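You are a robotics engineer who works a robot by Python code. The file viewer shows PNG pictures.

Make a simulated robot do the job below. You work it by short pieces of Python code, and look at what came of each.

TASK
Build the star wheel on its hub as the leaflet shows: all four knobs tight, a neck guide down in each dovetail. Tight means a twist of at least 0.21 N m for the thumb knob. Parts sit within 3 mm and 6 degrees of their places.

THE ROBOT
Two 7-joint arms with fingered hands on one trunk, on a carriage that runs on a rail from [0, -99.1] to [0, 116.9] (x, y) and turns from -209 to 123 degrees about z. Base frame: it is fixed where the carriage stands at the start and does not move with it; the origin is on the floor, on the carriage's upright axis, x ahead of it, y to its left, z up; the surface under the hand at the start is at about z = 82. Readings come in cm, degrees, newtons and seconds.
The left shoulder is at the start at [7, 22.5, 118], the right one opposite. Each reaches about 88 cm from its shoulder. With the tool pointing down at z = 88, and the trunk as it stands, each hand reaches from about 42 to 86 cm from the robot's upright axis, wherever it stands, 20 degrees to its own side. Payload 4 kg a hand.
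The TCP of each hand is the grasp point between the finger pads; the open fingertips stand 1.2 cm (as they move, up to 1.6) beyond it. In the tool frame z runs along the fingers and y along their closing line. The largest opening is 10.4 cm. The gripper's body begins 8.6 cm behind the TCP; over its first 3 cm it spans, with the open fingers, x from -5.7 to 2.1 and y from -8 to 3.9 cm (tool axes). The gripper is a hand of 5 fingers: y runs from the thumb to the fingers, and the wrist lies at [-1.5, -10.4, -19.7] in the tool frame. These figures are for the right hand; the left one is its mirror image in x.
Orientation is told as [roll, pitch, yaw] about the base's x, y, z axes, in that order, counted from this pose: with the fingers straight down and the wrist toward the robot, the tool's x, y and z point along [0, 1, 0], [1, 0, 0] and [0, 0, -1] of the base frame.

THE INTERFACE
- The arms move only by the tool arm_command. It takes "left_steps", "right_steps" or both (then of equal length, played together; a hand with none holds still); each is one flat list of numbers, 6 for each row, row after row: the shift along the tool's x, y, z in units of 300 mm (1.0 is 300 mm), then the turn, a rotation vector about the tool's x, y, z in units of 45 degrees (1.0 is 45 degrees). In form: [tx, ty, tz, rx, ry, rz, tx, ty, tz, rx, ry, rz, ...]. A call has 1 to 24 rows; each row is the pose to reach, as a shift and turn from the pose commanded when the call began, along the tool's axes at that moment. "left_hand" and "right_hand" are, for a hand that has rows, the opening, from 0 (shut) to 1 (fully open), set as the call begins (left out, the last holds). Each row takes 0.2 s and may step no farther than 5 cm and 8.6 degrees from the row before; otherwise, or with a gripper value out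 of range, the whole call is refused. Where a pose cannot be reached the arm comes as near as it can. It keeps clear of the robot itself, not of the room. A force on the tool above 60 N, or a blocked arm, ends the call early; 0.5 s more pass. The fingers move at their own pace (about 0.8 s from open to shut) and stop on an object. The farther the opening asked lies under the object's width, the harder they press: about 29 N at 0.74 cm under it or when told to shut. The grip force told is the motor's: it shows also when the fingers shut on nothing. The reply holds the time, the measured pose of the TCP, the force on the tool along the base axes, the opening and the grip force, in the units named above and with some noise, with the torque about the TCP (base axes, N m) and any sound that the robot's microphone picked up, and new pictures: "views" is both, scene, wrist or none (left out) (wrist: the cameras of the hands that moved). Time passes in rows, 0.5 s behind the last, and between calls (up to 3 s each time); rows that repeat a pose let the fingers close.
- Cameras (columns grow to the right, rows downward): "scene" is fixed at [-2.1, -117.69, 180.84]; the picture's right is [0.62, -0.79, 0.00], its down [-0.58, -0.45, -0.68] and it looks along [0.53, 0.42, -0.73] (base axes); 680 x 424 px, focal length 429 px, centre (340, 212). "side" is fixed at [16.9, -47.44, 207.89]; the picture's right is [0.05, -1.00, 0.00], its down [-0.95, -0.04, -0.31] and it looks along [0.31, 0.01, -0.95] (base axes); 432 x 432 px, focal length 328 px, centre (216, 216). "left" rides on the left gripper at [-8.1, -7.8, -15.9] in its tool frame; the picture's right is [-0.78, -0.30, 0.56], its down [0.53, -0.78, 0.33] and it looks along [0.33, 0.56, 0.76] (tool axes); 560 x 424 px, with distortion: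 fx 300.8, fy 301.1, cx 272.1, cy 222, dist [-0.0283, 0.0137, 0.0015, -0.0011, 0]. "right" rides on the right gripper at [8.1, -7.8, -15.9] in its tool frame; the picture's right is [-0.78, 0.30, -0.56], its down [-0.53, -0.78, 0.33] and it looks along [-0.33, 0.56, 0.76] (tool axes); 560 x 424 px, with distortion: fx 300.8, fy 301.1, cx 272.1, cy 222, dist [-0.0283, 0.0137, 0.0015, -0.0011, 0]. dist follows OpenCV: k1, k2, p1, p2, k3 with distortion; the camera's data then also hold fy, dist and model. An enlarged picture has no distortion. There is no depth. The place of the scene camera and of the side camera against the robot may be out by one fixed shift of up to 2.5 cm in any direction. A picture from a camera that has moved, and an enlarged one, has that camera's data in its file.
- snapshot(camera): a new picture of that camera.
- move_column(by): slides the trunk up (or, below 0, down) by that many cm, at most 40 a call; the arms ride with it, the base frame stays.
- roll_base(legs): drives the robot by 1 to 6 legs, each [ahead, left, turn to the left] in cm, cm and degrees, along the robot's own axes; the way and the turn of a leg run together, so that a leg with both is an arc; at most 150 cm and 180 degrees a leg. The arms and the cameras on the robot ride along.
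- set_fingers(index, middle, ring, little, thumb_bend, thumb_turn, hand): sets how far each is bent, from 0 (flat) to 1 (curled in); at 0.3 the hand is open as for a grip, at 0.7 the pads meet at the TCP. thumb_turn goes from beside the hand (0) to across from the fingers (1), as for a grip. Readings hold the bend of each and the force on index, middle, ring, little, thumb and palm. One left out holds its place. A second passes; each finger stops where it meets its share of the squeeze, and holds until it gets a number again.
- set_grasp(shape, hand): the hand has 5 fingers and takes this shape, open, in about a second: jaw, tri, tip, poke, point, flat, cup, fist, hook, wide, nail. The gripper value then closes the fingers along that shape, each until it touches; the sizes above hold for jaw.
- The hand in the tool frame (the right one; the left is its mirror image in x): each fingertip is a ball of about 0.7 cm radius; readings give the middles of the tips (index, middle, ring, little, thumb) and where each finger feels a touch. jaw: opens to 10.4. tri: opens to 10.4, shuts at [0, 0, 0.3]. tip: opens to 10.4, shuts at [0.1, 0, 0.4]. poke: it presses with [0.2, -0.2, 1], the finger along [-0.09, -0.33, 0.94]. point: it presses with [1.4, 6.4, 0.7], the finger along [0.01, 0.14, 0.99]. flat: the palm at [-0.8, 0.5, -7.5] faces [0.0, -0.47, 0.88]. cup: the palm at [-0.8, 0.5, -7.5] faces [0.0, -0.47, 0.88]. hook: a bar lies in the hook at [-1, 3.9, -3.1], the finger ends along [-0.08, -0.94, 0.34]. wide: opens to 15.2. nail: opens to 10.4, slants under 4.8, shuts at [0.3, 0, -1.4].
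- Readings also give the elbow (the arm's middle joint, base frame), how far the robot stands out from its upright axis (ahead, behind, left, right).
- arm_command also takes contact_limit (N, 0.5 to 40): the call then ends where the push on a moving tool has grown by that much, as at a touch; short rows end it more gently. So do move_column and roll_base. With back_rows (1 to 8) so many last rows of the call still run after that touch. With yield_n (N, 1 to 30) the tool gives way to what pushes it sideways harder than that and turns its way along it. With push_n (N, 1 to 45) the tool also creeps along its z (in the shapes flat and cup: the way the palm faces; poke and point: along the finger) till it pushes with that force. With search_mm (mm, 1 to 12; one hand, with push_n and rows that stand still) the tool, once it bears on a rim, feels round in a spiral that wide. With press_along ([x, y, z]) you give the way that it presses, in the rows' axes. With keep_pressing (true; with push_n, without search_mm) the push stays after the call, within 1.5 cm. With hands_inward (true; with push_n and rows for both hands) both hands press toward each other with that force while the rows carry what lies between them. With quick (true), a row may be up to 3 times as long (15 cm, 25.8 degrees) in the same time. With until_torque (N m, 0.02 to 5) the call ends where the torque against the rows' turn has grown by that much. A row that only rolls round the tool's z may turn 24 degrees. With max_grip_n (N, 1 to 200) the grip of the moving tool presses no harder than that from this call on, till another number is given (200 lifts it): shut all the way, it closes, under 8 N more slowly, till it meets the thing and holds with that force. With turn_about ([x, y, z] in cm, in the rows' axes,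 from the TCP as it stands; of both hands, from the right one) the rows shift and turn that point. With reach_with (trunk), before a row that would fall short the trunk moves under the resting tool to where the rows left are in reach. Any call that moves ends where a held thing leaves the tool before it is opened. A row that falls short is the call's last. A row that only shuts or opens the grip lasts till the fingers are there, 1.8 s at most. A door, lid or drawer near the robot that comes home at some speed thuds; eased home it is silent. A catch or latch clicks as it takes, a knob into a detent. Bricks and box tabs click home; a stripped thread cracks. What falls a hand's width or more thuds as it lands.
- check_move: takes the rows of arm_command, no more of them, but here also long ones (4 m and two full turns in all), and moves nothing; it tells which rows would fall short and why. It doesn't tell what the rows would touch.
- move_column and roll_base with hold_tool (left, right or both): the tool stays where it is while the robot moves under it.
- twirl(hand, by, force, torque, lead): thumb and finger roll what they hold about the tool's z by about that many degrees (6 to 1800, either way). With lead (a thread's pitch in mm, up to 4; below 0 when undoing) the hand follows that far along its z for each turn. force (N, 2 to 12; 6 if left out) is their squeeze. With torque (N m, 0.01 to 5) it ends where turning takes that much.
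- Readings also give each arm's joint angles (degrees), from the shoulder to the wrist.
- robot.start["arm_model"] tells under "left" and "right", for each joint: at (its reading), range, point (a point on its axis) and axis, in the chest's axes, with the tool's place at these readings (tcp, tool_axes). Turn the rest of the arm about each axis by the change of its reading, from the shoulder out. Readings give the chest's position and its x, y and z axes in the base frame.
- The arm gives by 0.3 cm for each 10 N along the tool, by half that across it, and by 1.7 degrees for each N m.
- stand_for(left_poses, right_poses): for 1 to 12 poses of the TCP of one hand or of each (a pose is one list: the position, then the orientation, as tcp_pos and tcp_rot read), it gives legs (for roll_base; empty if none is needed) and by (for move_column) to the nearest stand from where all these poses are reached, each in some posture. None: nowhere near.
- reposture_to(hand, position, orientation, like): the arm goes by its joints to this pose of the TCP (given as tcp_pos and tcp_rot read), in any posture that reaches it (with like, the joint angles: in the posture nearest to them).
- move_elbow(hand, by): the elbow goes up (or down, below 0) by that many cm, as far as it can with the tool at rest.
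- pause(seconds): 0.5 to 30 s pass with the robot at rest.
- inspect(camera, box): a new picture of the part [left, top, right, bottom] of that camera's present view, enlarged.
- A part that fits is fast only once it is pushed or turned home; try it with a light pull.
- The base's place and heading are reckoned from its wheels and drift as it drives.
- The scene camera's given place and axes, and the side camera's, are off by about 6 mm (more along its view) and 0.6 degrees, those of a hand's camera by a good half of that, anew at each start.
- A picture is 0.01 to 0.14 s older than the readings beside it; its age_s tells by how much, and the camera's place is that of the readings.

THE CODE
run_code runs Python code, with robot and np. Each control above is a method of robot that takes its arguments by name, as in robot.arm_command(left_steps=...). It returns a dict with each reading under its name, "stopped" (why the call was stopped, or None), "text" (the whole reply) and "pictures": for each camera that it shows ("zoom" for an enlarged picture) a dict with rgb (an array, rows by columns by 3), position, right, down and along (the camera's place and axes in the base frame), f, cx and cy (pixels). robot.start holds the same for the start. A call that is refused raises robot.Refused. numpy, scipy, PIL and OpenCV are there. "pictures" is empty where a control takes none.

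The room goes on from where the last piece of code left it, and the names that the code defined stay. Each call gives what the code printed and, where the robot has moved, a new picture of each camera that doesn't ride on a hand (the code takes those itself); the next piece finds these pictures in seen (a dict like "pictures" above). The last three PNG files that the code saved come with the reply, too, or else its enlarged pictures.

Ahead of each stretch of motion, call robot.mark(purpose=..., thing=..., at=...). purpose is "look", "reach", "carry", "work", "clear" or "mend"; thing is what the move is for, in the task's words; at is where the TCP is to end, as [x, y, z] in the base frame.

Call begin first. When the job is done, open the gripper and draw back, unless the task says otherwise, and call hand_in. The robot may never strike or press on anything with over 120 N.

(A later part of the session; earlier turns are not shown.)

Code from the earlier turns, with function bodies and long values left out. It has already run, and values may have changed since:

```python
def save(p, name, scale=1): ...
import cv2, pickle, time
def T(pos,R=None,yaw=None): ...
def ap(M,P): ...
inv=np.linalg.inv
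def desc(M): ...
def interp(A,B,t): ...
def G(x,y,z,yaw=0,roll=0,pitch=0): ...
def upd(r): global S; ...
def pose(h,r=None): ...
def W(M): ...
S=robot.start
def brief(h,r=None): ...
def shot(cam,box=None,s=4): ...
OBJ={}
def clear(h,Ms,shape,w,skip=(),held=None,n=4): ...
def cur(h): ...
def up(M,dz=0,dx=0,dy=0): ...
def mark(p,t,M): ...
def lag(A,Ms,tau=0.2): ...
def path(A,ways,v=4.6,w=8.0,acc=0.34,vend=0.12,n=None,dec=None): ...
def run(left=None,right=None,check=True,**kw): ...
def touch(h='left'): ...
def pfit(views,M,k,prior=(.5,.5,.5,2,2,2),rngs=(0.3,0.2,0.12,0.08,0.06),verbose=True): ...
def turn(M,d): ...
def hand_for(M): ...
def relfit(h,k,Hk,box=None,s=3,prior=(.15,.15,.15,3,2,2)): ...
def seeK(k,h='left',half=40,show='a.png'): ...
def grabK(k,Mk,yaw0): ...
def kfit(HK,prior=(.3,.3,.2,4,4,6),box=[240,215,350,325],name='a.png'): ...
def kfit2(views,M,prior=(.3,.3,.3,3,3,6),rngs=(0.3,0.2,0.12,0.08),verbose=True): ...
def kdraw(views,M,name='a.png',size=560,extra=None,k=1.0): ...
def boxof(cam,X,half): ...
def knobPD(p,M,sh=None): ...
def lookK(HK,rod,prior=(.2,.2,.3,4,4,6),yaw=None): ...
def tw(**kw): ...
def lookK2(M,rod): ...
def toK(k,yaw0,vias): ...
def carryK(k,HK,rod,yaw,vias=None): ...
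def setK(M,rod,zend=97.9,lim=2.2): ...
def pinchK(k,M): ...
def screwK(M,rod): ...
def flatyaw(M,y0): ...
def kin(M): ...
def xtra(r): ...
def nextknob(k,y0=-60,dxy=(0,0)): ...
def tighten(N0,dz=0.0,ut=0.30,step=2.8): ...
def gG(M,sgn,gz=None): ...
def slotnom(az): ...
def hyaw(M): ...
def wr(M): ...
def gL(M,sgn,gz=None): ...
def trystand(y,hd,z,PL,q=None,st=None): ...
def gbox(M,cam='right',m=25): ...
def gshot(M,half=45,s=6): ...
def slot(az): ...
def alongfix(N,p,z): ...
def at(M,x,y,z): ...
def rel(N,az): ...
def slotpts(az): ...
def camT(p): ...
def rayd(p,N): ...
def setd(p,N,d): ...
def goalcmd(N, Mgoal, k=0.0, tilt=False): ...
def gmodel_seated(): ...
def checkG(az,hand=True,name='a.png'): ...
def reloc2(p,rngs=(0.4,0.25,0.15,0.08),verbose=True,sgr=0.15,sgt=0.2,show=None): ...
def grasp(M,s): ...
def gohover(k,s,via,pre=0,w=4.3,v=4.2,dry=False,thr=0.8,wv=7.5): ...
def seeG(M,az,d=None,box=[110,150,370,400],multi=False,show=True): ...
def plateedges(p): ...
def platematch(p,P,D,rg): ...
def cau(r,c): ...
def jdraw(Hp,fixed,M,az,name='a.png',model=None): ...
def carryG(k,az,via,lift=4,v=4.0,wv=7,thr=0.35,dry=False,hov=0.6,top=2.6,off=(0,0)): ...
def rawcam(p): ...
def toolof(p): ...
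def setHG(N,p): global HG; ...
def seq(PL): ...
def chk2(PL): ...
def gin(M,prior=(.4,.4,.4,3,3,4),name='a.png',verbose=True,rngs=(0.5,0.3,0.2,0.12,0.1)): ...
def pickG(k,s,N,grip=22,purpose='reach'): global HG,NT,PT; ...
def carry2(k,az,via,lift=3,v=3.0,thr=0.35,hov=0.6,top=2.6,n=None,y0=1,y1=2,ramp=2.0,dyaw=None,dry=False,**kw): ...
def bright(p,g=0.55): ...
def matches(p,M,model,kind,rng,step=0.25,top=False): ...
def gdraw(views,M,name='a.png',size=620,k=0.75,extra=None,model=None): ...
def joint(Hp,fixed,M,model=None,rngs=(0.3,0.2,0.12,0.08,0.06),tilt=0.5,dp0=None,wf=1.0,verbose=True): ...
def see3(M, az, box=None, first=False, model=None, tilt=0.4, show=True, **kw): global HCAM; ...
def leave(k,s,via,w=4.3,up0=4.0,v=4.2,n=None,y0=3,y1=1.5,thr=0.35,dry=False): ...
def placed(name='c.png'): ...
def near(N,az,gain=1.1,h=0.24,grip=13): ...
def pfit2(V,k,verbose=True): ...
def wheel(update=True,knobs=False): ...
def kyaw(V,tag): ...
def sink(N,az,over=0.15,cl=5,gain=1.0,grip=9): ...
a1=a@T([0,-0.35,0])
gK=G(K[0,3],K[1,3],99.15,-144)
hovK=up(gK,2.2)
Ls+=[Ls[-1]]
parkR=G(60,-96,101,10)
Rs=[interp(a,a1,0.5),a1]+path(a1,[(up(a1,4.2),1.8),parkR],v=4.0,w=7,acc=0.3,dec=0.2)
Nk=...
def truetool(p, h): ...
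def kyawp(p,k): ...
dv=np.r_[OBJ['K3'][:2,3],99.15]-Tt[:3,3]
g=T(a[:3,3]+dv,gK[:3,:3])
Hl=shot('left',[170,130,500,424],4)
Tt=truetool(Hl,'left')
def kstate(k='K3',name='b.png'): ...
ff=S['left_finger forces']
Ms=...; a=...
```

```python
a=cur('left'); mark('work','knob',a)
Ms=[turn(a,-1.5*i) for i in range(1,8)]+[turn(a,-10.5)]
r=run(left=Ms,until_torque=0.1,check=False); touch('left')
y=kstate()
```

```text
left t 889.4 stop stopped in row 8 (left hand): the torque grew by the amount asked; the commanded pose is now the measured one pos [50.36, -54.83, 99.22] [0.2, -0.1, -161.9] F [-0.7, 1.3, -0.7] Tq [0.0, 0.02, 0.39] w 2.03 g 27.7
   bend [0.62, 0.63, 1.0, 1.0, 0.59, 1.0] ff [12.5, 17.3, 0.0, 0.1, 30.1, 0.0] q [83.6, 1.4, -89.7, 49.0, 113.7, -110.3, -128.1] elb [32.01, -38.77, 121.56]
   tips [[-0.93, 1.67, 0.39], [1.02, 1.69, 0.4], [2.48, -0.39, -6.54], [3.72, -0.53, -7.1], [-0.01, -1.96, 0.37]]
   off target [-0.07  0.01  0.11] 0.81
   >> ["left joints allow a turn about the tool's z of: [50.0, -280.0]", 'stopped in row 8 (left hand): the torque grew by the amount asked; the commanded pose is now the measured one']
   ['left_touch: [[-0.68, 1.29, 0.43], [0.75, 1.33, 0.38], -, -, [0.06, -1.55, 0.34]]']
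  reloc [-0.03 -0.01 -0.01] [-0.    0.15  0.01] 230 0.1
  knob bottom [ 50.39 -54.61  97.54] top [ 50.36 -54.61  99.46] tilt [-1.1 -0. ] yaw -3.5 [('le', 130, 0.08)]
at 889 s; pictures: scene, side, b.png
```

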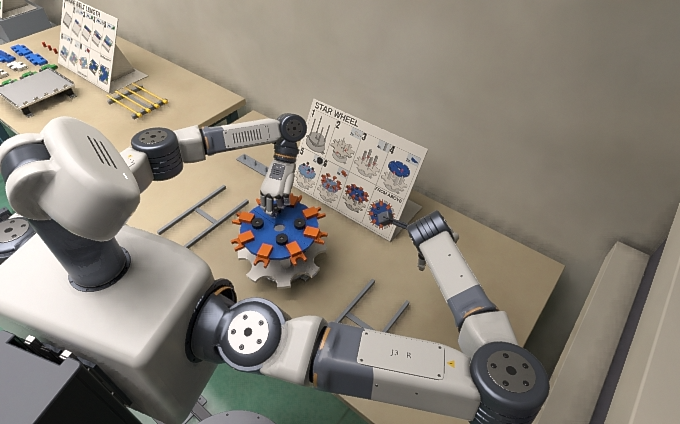

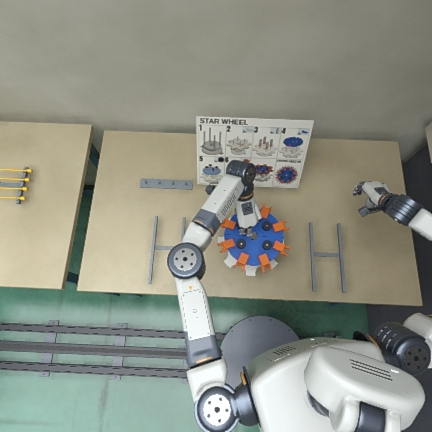

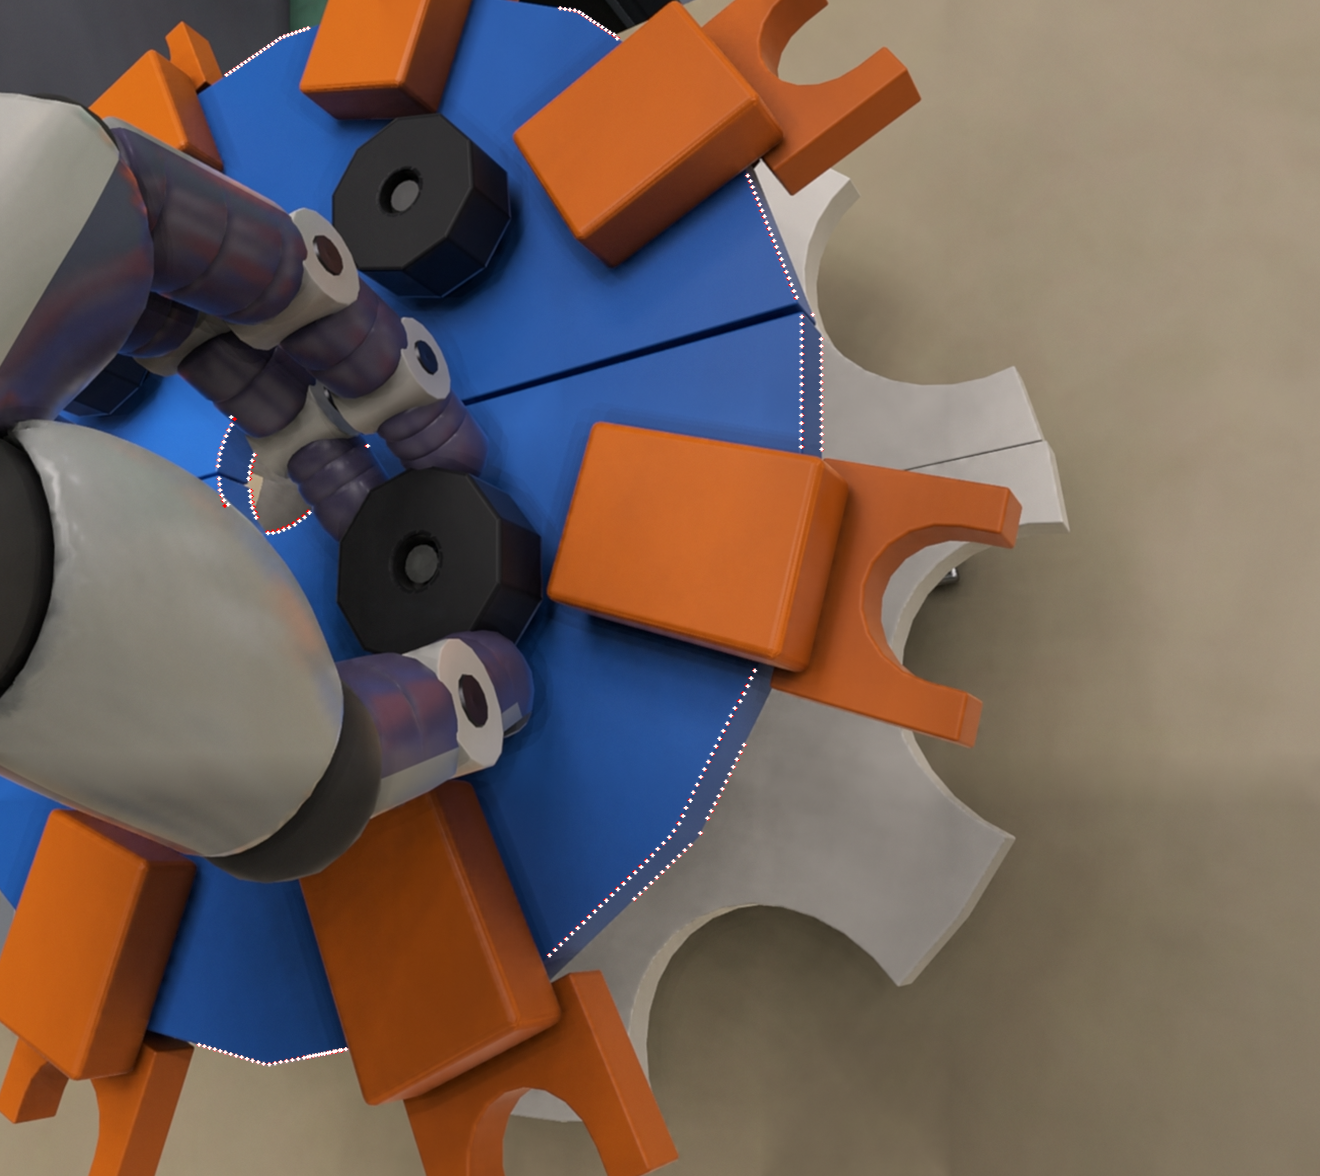

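```python
OBJ['K3']=T(OBJ['K3'][:3,3],yaw=-3.5)
a=cur('left'); g=up(turn(a,4),4.5); mark('clear','knob',g)
Ms=[turn(a,2),turn(a,4)]+path(turn(a,4),[g],v=2.4,acc=0.35,vend=0.3)
print(clear('left',lag(a,Ms)[4:],'tri',4.1,n=3,skip=('B1','B2')))
r=run(left=Ms,lw=0.39)
if not r['stopped']:
    b=cur('left'); park=G(36,-27,104,-60); Ls=path(b,[park],v=3.5,w=7.5,acc=0.3,dec=0.25)
    print(len(Ls),clear('left',lag(b,Ls),'tri',10.4,n=3),clear('right',[cur('right')],'tri',10.4,n=2))
    mark('clear','star wheel',park); r=run(left=Ls,right=[cur('right')]*len(Ls),lw=1.0,rw=1.0)
V=wheel(); o=placed(); kyaw(V,'end')
```

```text
[(0.34, 'K3', 1, [0.0, -2.8, 0.2]), (0.49, 'G7', 0, [0.0, -2.8, 0.2]), (1.32, 'G5', 0, [0.0, -2.8, 0.2])]
left t 891.0 stop None pos [50.41, -54.7, 103.74] [0.3, -0.2, -158.6] F [-0.1, -0.6, 0.8] Tq [0.02, 0.0, 0.03] w 4.05 g 0.1
   bend [0.54, 0.54, 0.95, 0.96, 0.54, 1.0] ff [0.0, 0.0, 0.0, 0.0, 0.0, 0.0] q [88.7, 2.9, -90.9, 51.1, 120.0, -110.5, -123.2] elb [31.86, -37.73, 124.23]
   tips [[-0.91, 2.78, 0.34], [0.85, 2.82, 0.42], [2.5, -0.77, -5.5], [3.6, -0.78, -6.21], [0.0, -2.8, 0.33]]
   off target [0.05 0.13 0.02] 0.71
   >> ["left joints allow a turn about the tool's z of: [50.0, -280.0]"]
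16 [(3.25, 'K4', 2, [-0.7, 5.9, 0.4]), (3.52, 'rodNL', 5, [-0.7, 5.9, 0.4]), (3.84, 'G2', 8, [-0.7, 5.9, 0.4])] [(16.66, 'rails', 0, [-0.0, -5.9, 0.2]), (17.78, 'table', 0, [-1.0, 5.9, 0.4])]
left t 894.7 stop None pos [36.16, -26.69, 103.94] [0.0, 0.0, -60.2] F [0.6, 0.5, 0.2] Tq [-0.01, 0.0, -0.03] w 10.41 g 0.1
   bend [0.3, 0.3, 0.95, 0.96, 0.3, 0.97] ff [0.0, 0.0, 0.1, 0.1, 0.1, 0.1] q [84.3, 73.8, -85.6, 100.5, 119.0, -67.4, -58.3] elb [0.49, -14.32, 124.55]
   tips [[-0.9, 5.92, 0.32], [0.86, 5.87, 0.37], [2.5, -0.77, -5.5], [3.6, -0.78, -6.21], [-0.02, -6.0, 0.24]]
   off target [ 0.11  0.25 -0.06] 0.27
right t 894.7 stop None pos [60.06, -95.95, 100.95] [0.0, 0.3, 9.9] F [-0.4, -0.3, 0.3] Tq [-0.05, 0.01, -0.02] w 9.71 g 0.1
   bend [0.31, 0.3, 0.95, 0.96, 0.34, 0.97] ff [0.0, 0.0, 0.1, 0.1, 0.0, 0.0] q [111.8, 86.2, -120.9, 117.6, 59.0, -54.7, 50.5] elb [27.91, -121.82, 125.56]
   tips [[0.84, 5.87, 0.29], [-0.86, 5.87, 0.34], [-2.49, -0.68, -5.55], [-3.65, -0.79, -6.18], [-0.01, -5.88, 0.25]]
   off target [-0.04 -0.02 -0.03] 0.22
   >> ["left joints allow a turn about the tool's z of: [140.0, -200.0]", "right joints allow a turn about the tool's z of: [130.0, -200.0]"]
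B1 [ 46.99 -59.04  97.56   0.06   0.13 179.56] -> [ 46.99 -59.04  97.55   0.06   0.1  179.57] [218, 252]
B2 [ 47.01 -59.    97.56  -0.05   0.19  -0.77] -> [ 47.02 -59.    97.56  -0.06   0.22  -0.81] [158, 179]
G7 22.5 2  vs slot: radial 0.038 lateral 0.019 above seat 0.043  rpy [ 0.27  0.52 -0.12]
G0 -157.5 2  vs slot: radial -0.055 lateral -0.025 above seat 0.012  rpy [ 0.12  0.46 -0.84]
G1 -67.5 2  vs slot: radial -0.058 lateral -0.060 above seat 0.011  rpy [ 0.03  0.23 -0.18]
G5 67.5 2  vs slot: radial -0.008 lateral 0.060 above seat 0.008  rpy [-0.21  0.52  0.03]
G6 157.5 2  vs slot: radial -0.075 lateral -0.061 above seat 0.013  rpy [0.03 0.49 0.23]
G2 112.5 2  vs slot: radial 0.082 lateral -0.046 above seat 0.012  rpy [-0.05  0.35  0.17]
G4 -112.5 2  vs slot: radial 0.087 lateral 0.018 above seat 0.045  rpy [-0.06  1.44  0.12]
G3 -22.5 2  vs slot: radial -0.036 lateral -0.021 above seat 0.033  rpy [ 0.06  0.26 -0.31]
end [('K1', np.float64(7.5), np.float64(97.58)), ('K2', np.float64(32.4), np.float64(97.58)), ('K3', np.float64(-3.1), np.float64(97.57)), ('K4', np.float64(-0.8), np.float64(97.59))]
at 904 s; pictures: scene, side, c.png
```

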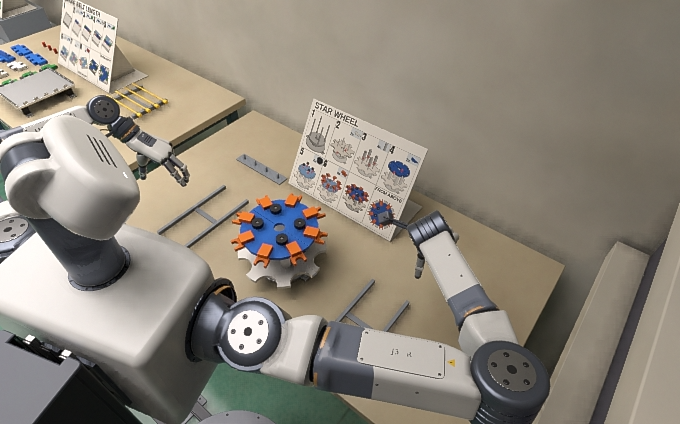

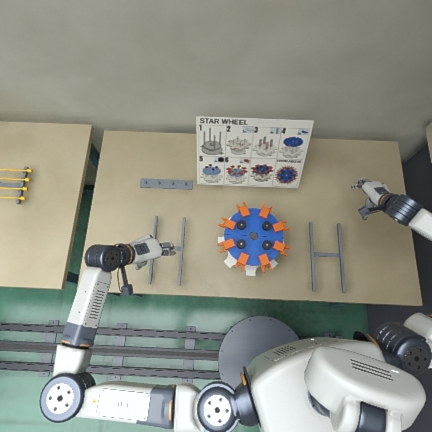

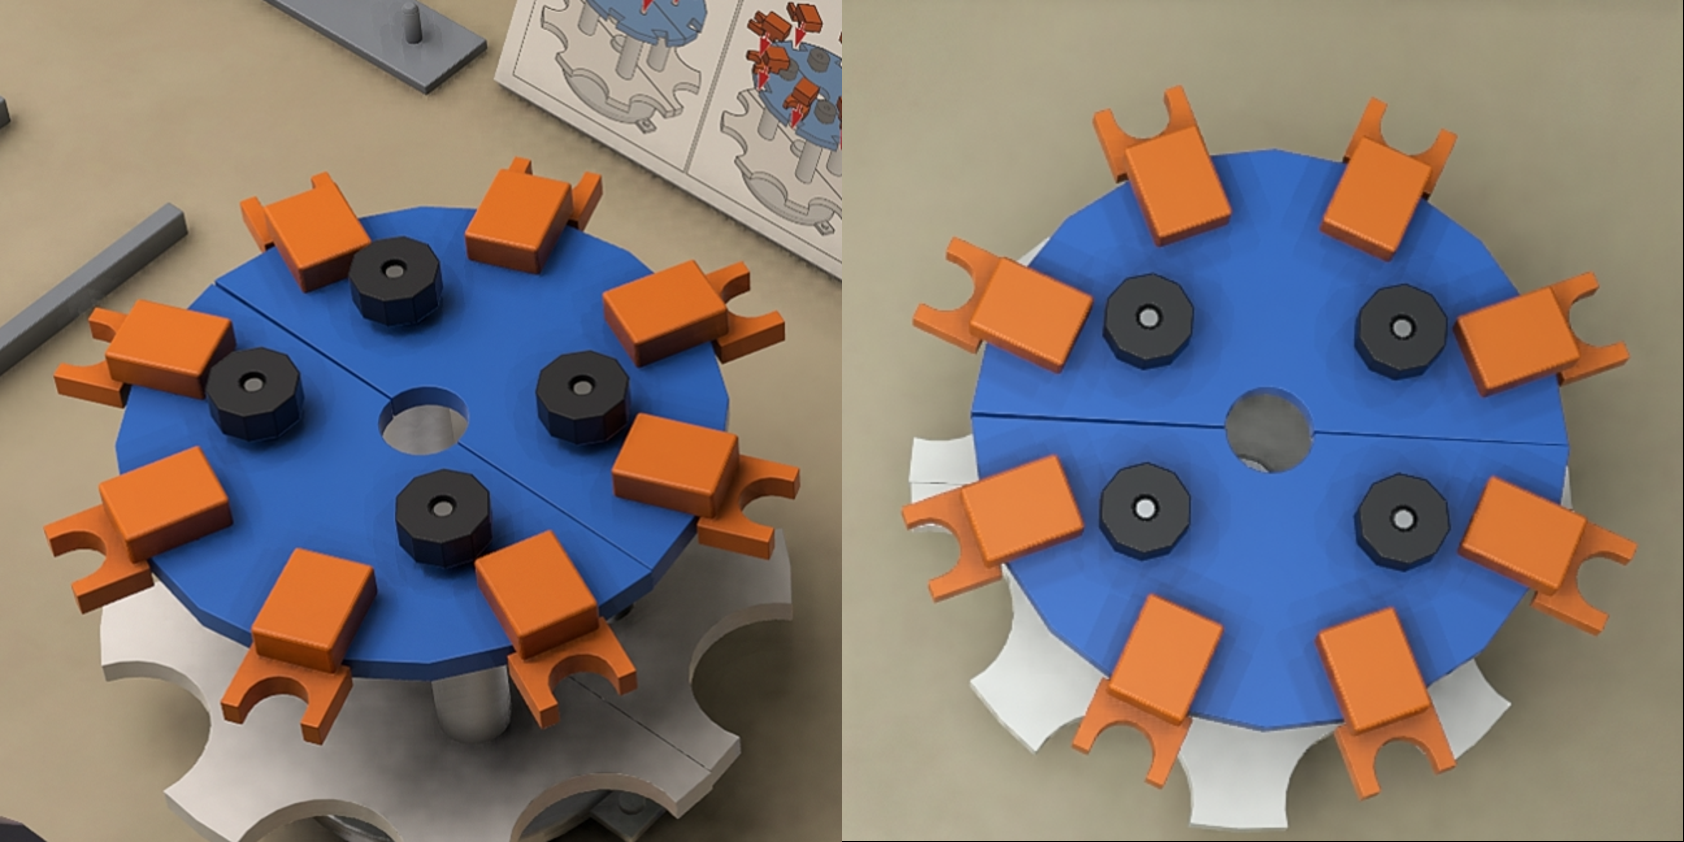

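```python
V0=V
r=upd(robot.pause(seconds=8)); print(r['time'],xtra(r)); brief('right')
V=wheel(update=False); kyaw(V,'after pause'); o=placed()
for a_,b_ in zip(V0,V):
    d=cv2.GaussianBlur(np.abs(a_['rgb'].astype(np.float32)-b_['rgb'].astype(np.float32)).mean(2),(0,0),1.5); print(a_['cam'],d.max(),np.unravel_index(d.argmax(),d.shape))
for k in('W1','W2'): print(k,desc(OBJ[k]),end=' -> '); pfit([shot('scene',boxof('scene',[47,-59,88],56),6),shot('side',boxof('side',[47,-59,88],42),6)],OBJ[k],k,prior=(.2,.2,.1,.3,.3,1))
Hl=shot('left',None,2); Hr=shot('right',None,2); save(Hl,'a.png'); save(Hr,'b.png')
```

```text
914.3 []
right t 914.3 stop None pos [60.06, -95.96, 100.95] [0.0, 0.3, 9.9] F [-0.5, -0.1, 1.0] Tq [-0.01, -0.01, 0.01] w 9.71 g 0.1
   bend [0.31, 0.3, 0.95, 0.96, 0.34, 0.97] ff [0.1, 0.0, 0.0, 0.0, 0.0, 0.0] q [111.8, 86.2, -120.9, 117.6, 59.0, -54.7, 50.5] elb [27.91, -121.82, 125.56]
   tips [[0.84, 5.87, 0.29], [-0.86, 5.87, 0.34], [-2.49, -0.68, -5.55], [-3.65, -0.79, -6.18], [-0.01, -5.88, 0.25]]
B1 [ 46.99 -59.04  97.55   0.06   0.1  179.57] -> [ 46.99 -59.04  97.55   0.05   0.08 179.57] [218, 251]
B2 [ 47.02 -59.    97.56  -0.06   0.22  -0.81] -> [ 47.02 -59.    97.56  -0.06   0.24  -0.82] [158, 179]
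after pause [('K1', np.float64(7.5), np.float64(97.58)), ('K2', np.float64(32.5), np.float64(97.59)), ('K3', np.float64(-3.1), np.float64(97.58)), ('K4', np.float64(-0.7), np.float64(97.59))]
G7 22.5 2  vs slot: radial 0.037 lateral 0.018 above seat 0.045  rpy [ 0.25  0.52 -0.12]
G0 -157.5 2  vs slot: radial -0.057 lateral -0.025 above seat 0.012  rpy [ 0.09  0.52 -0.85]
G1 -67.5 2  vs slot: radial -0.059 lateral -0.060 above seat 0.012  rpy [ 0.02  0.23 -0.18]
G5 67.5 2  vs slot: radial -0.008 lateral 0.061 above seat 0.007  rpy [-0.2   0.54  0.01]
G6 157.5 2  vs slot: radial -0.075 lateral -0.060 above seat 0.012  rpy [0.04 0.47 0.21]
G2 112.5 2  vs slot: radial 0.082 lateral -0.045 above seat 0.012  rpy [-0.03  0.35  0.17]
G4 -112.5 2  vs slot: radial 0.087 lateral 0.018 above seat 0.044  rpy [-0.06  1.39  0.12]
G3 -22.5 2  vs slot: radial -0.035 lateral -0.021 above seat 0.033  rpy [ 0.05  0.25 -0.31]
scene 4.0676155 (np.int64(152), np.int64(535))
side 1.6050612 (np.int64(54), np.int64(503))
W1 [ 47.02 -59.03  88.07   0.     0.     0.  ] -> [ 46.92 -58.94  88.07  -0.08   0.38   0.06] [('sc', 254, 0.18), ('si', 169, 0.4)] holes [[50.31, -54.54, 88.04], [50.32, -63.33, 88.06]]
W2 [  47.    -59.     88.05    0.      0.   -179.99] -> [ 46.99 -59.04  88.07   0.07   0.07 179.91] [('sc', 427, 0.18), ('si', 373, 0.25)] holes [[43.59, -63.42, 88.07], [43.6, -54.64, 88.06]]
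at 945 s; pictures: scene, side, c.png, a.png, b.png
```

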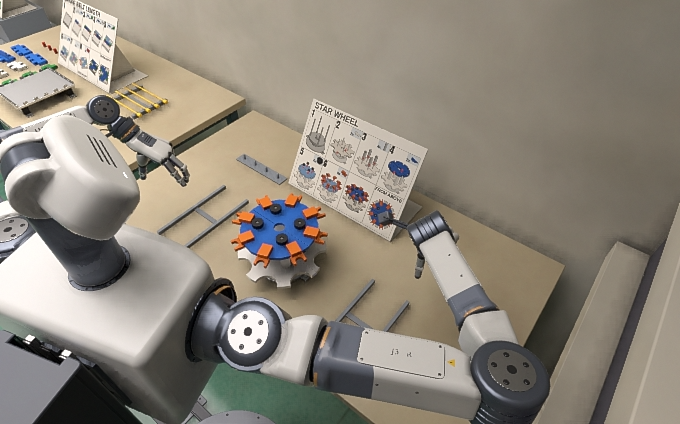

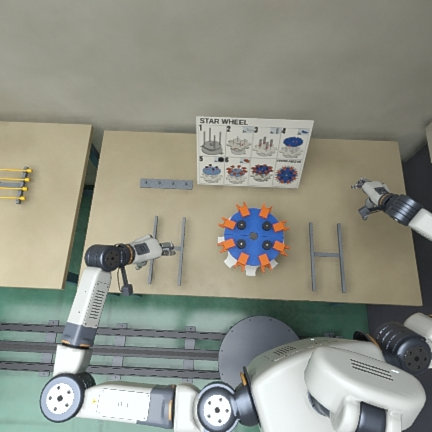

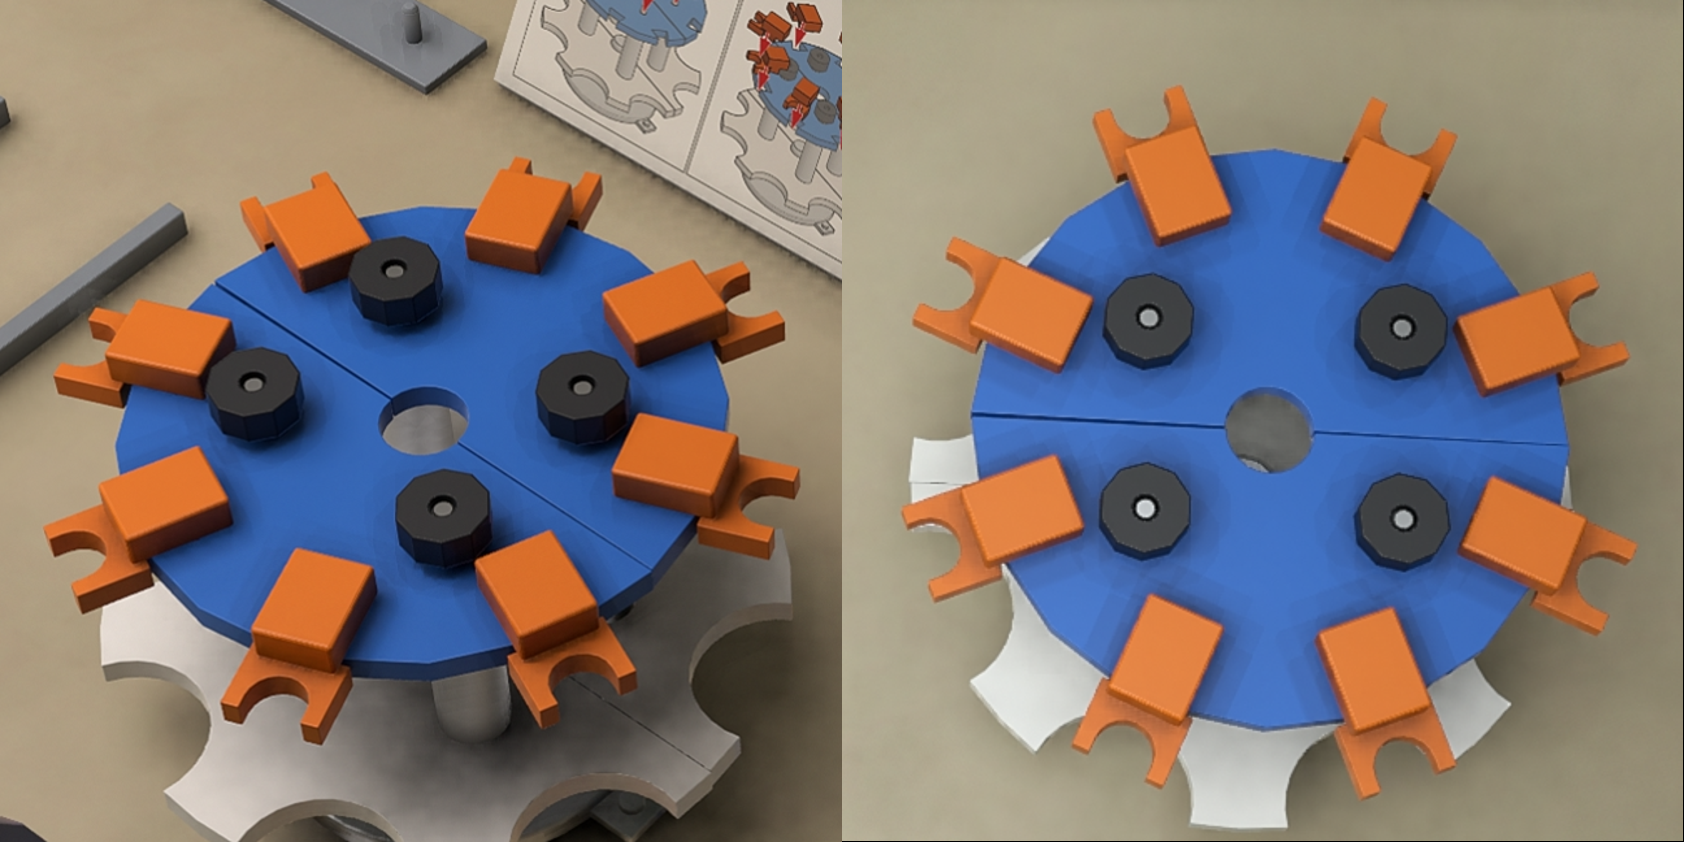

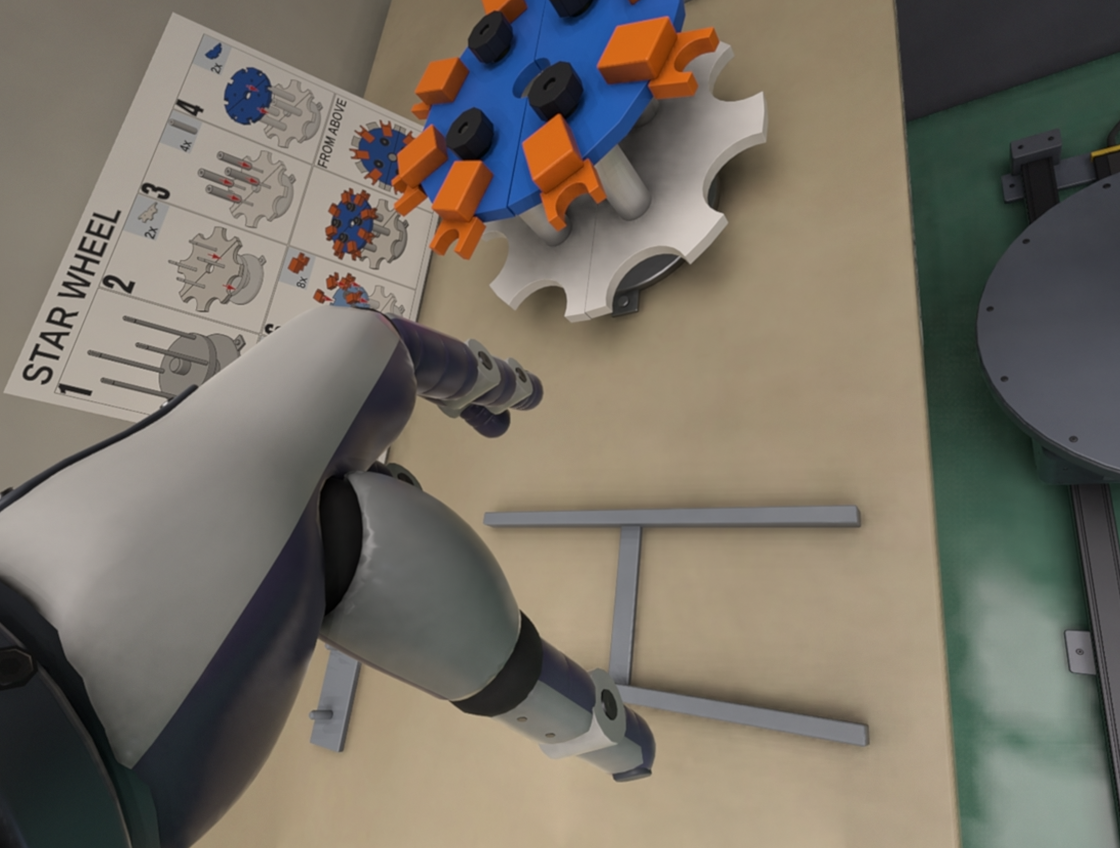

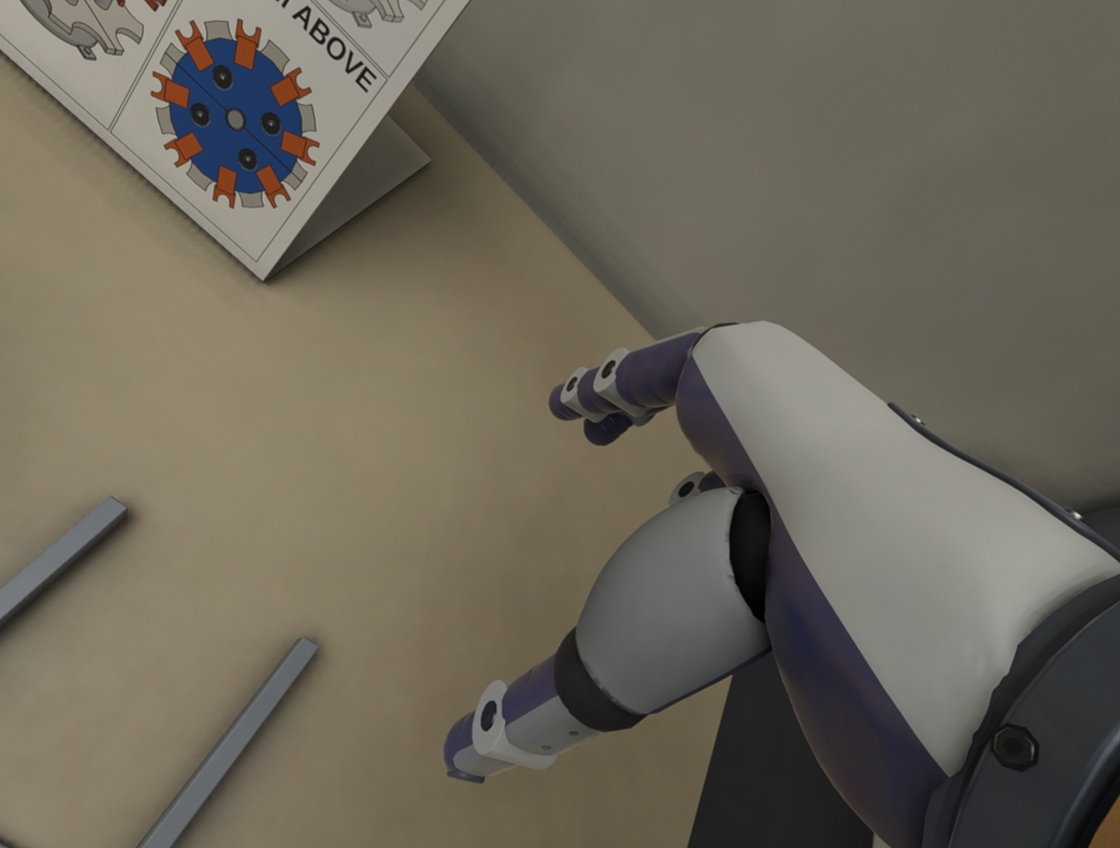

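Request:
hand_in()

```text
Handed in.
```

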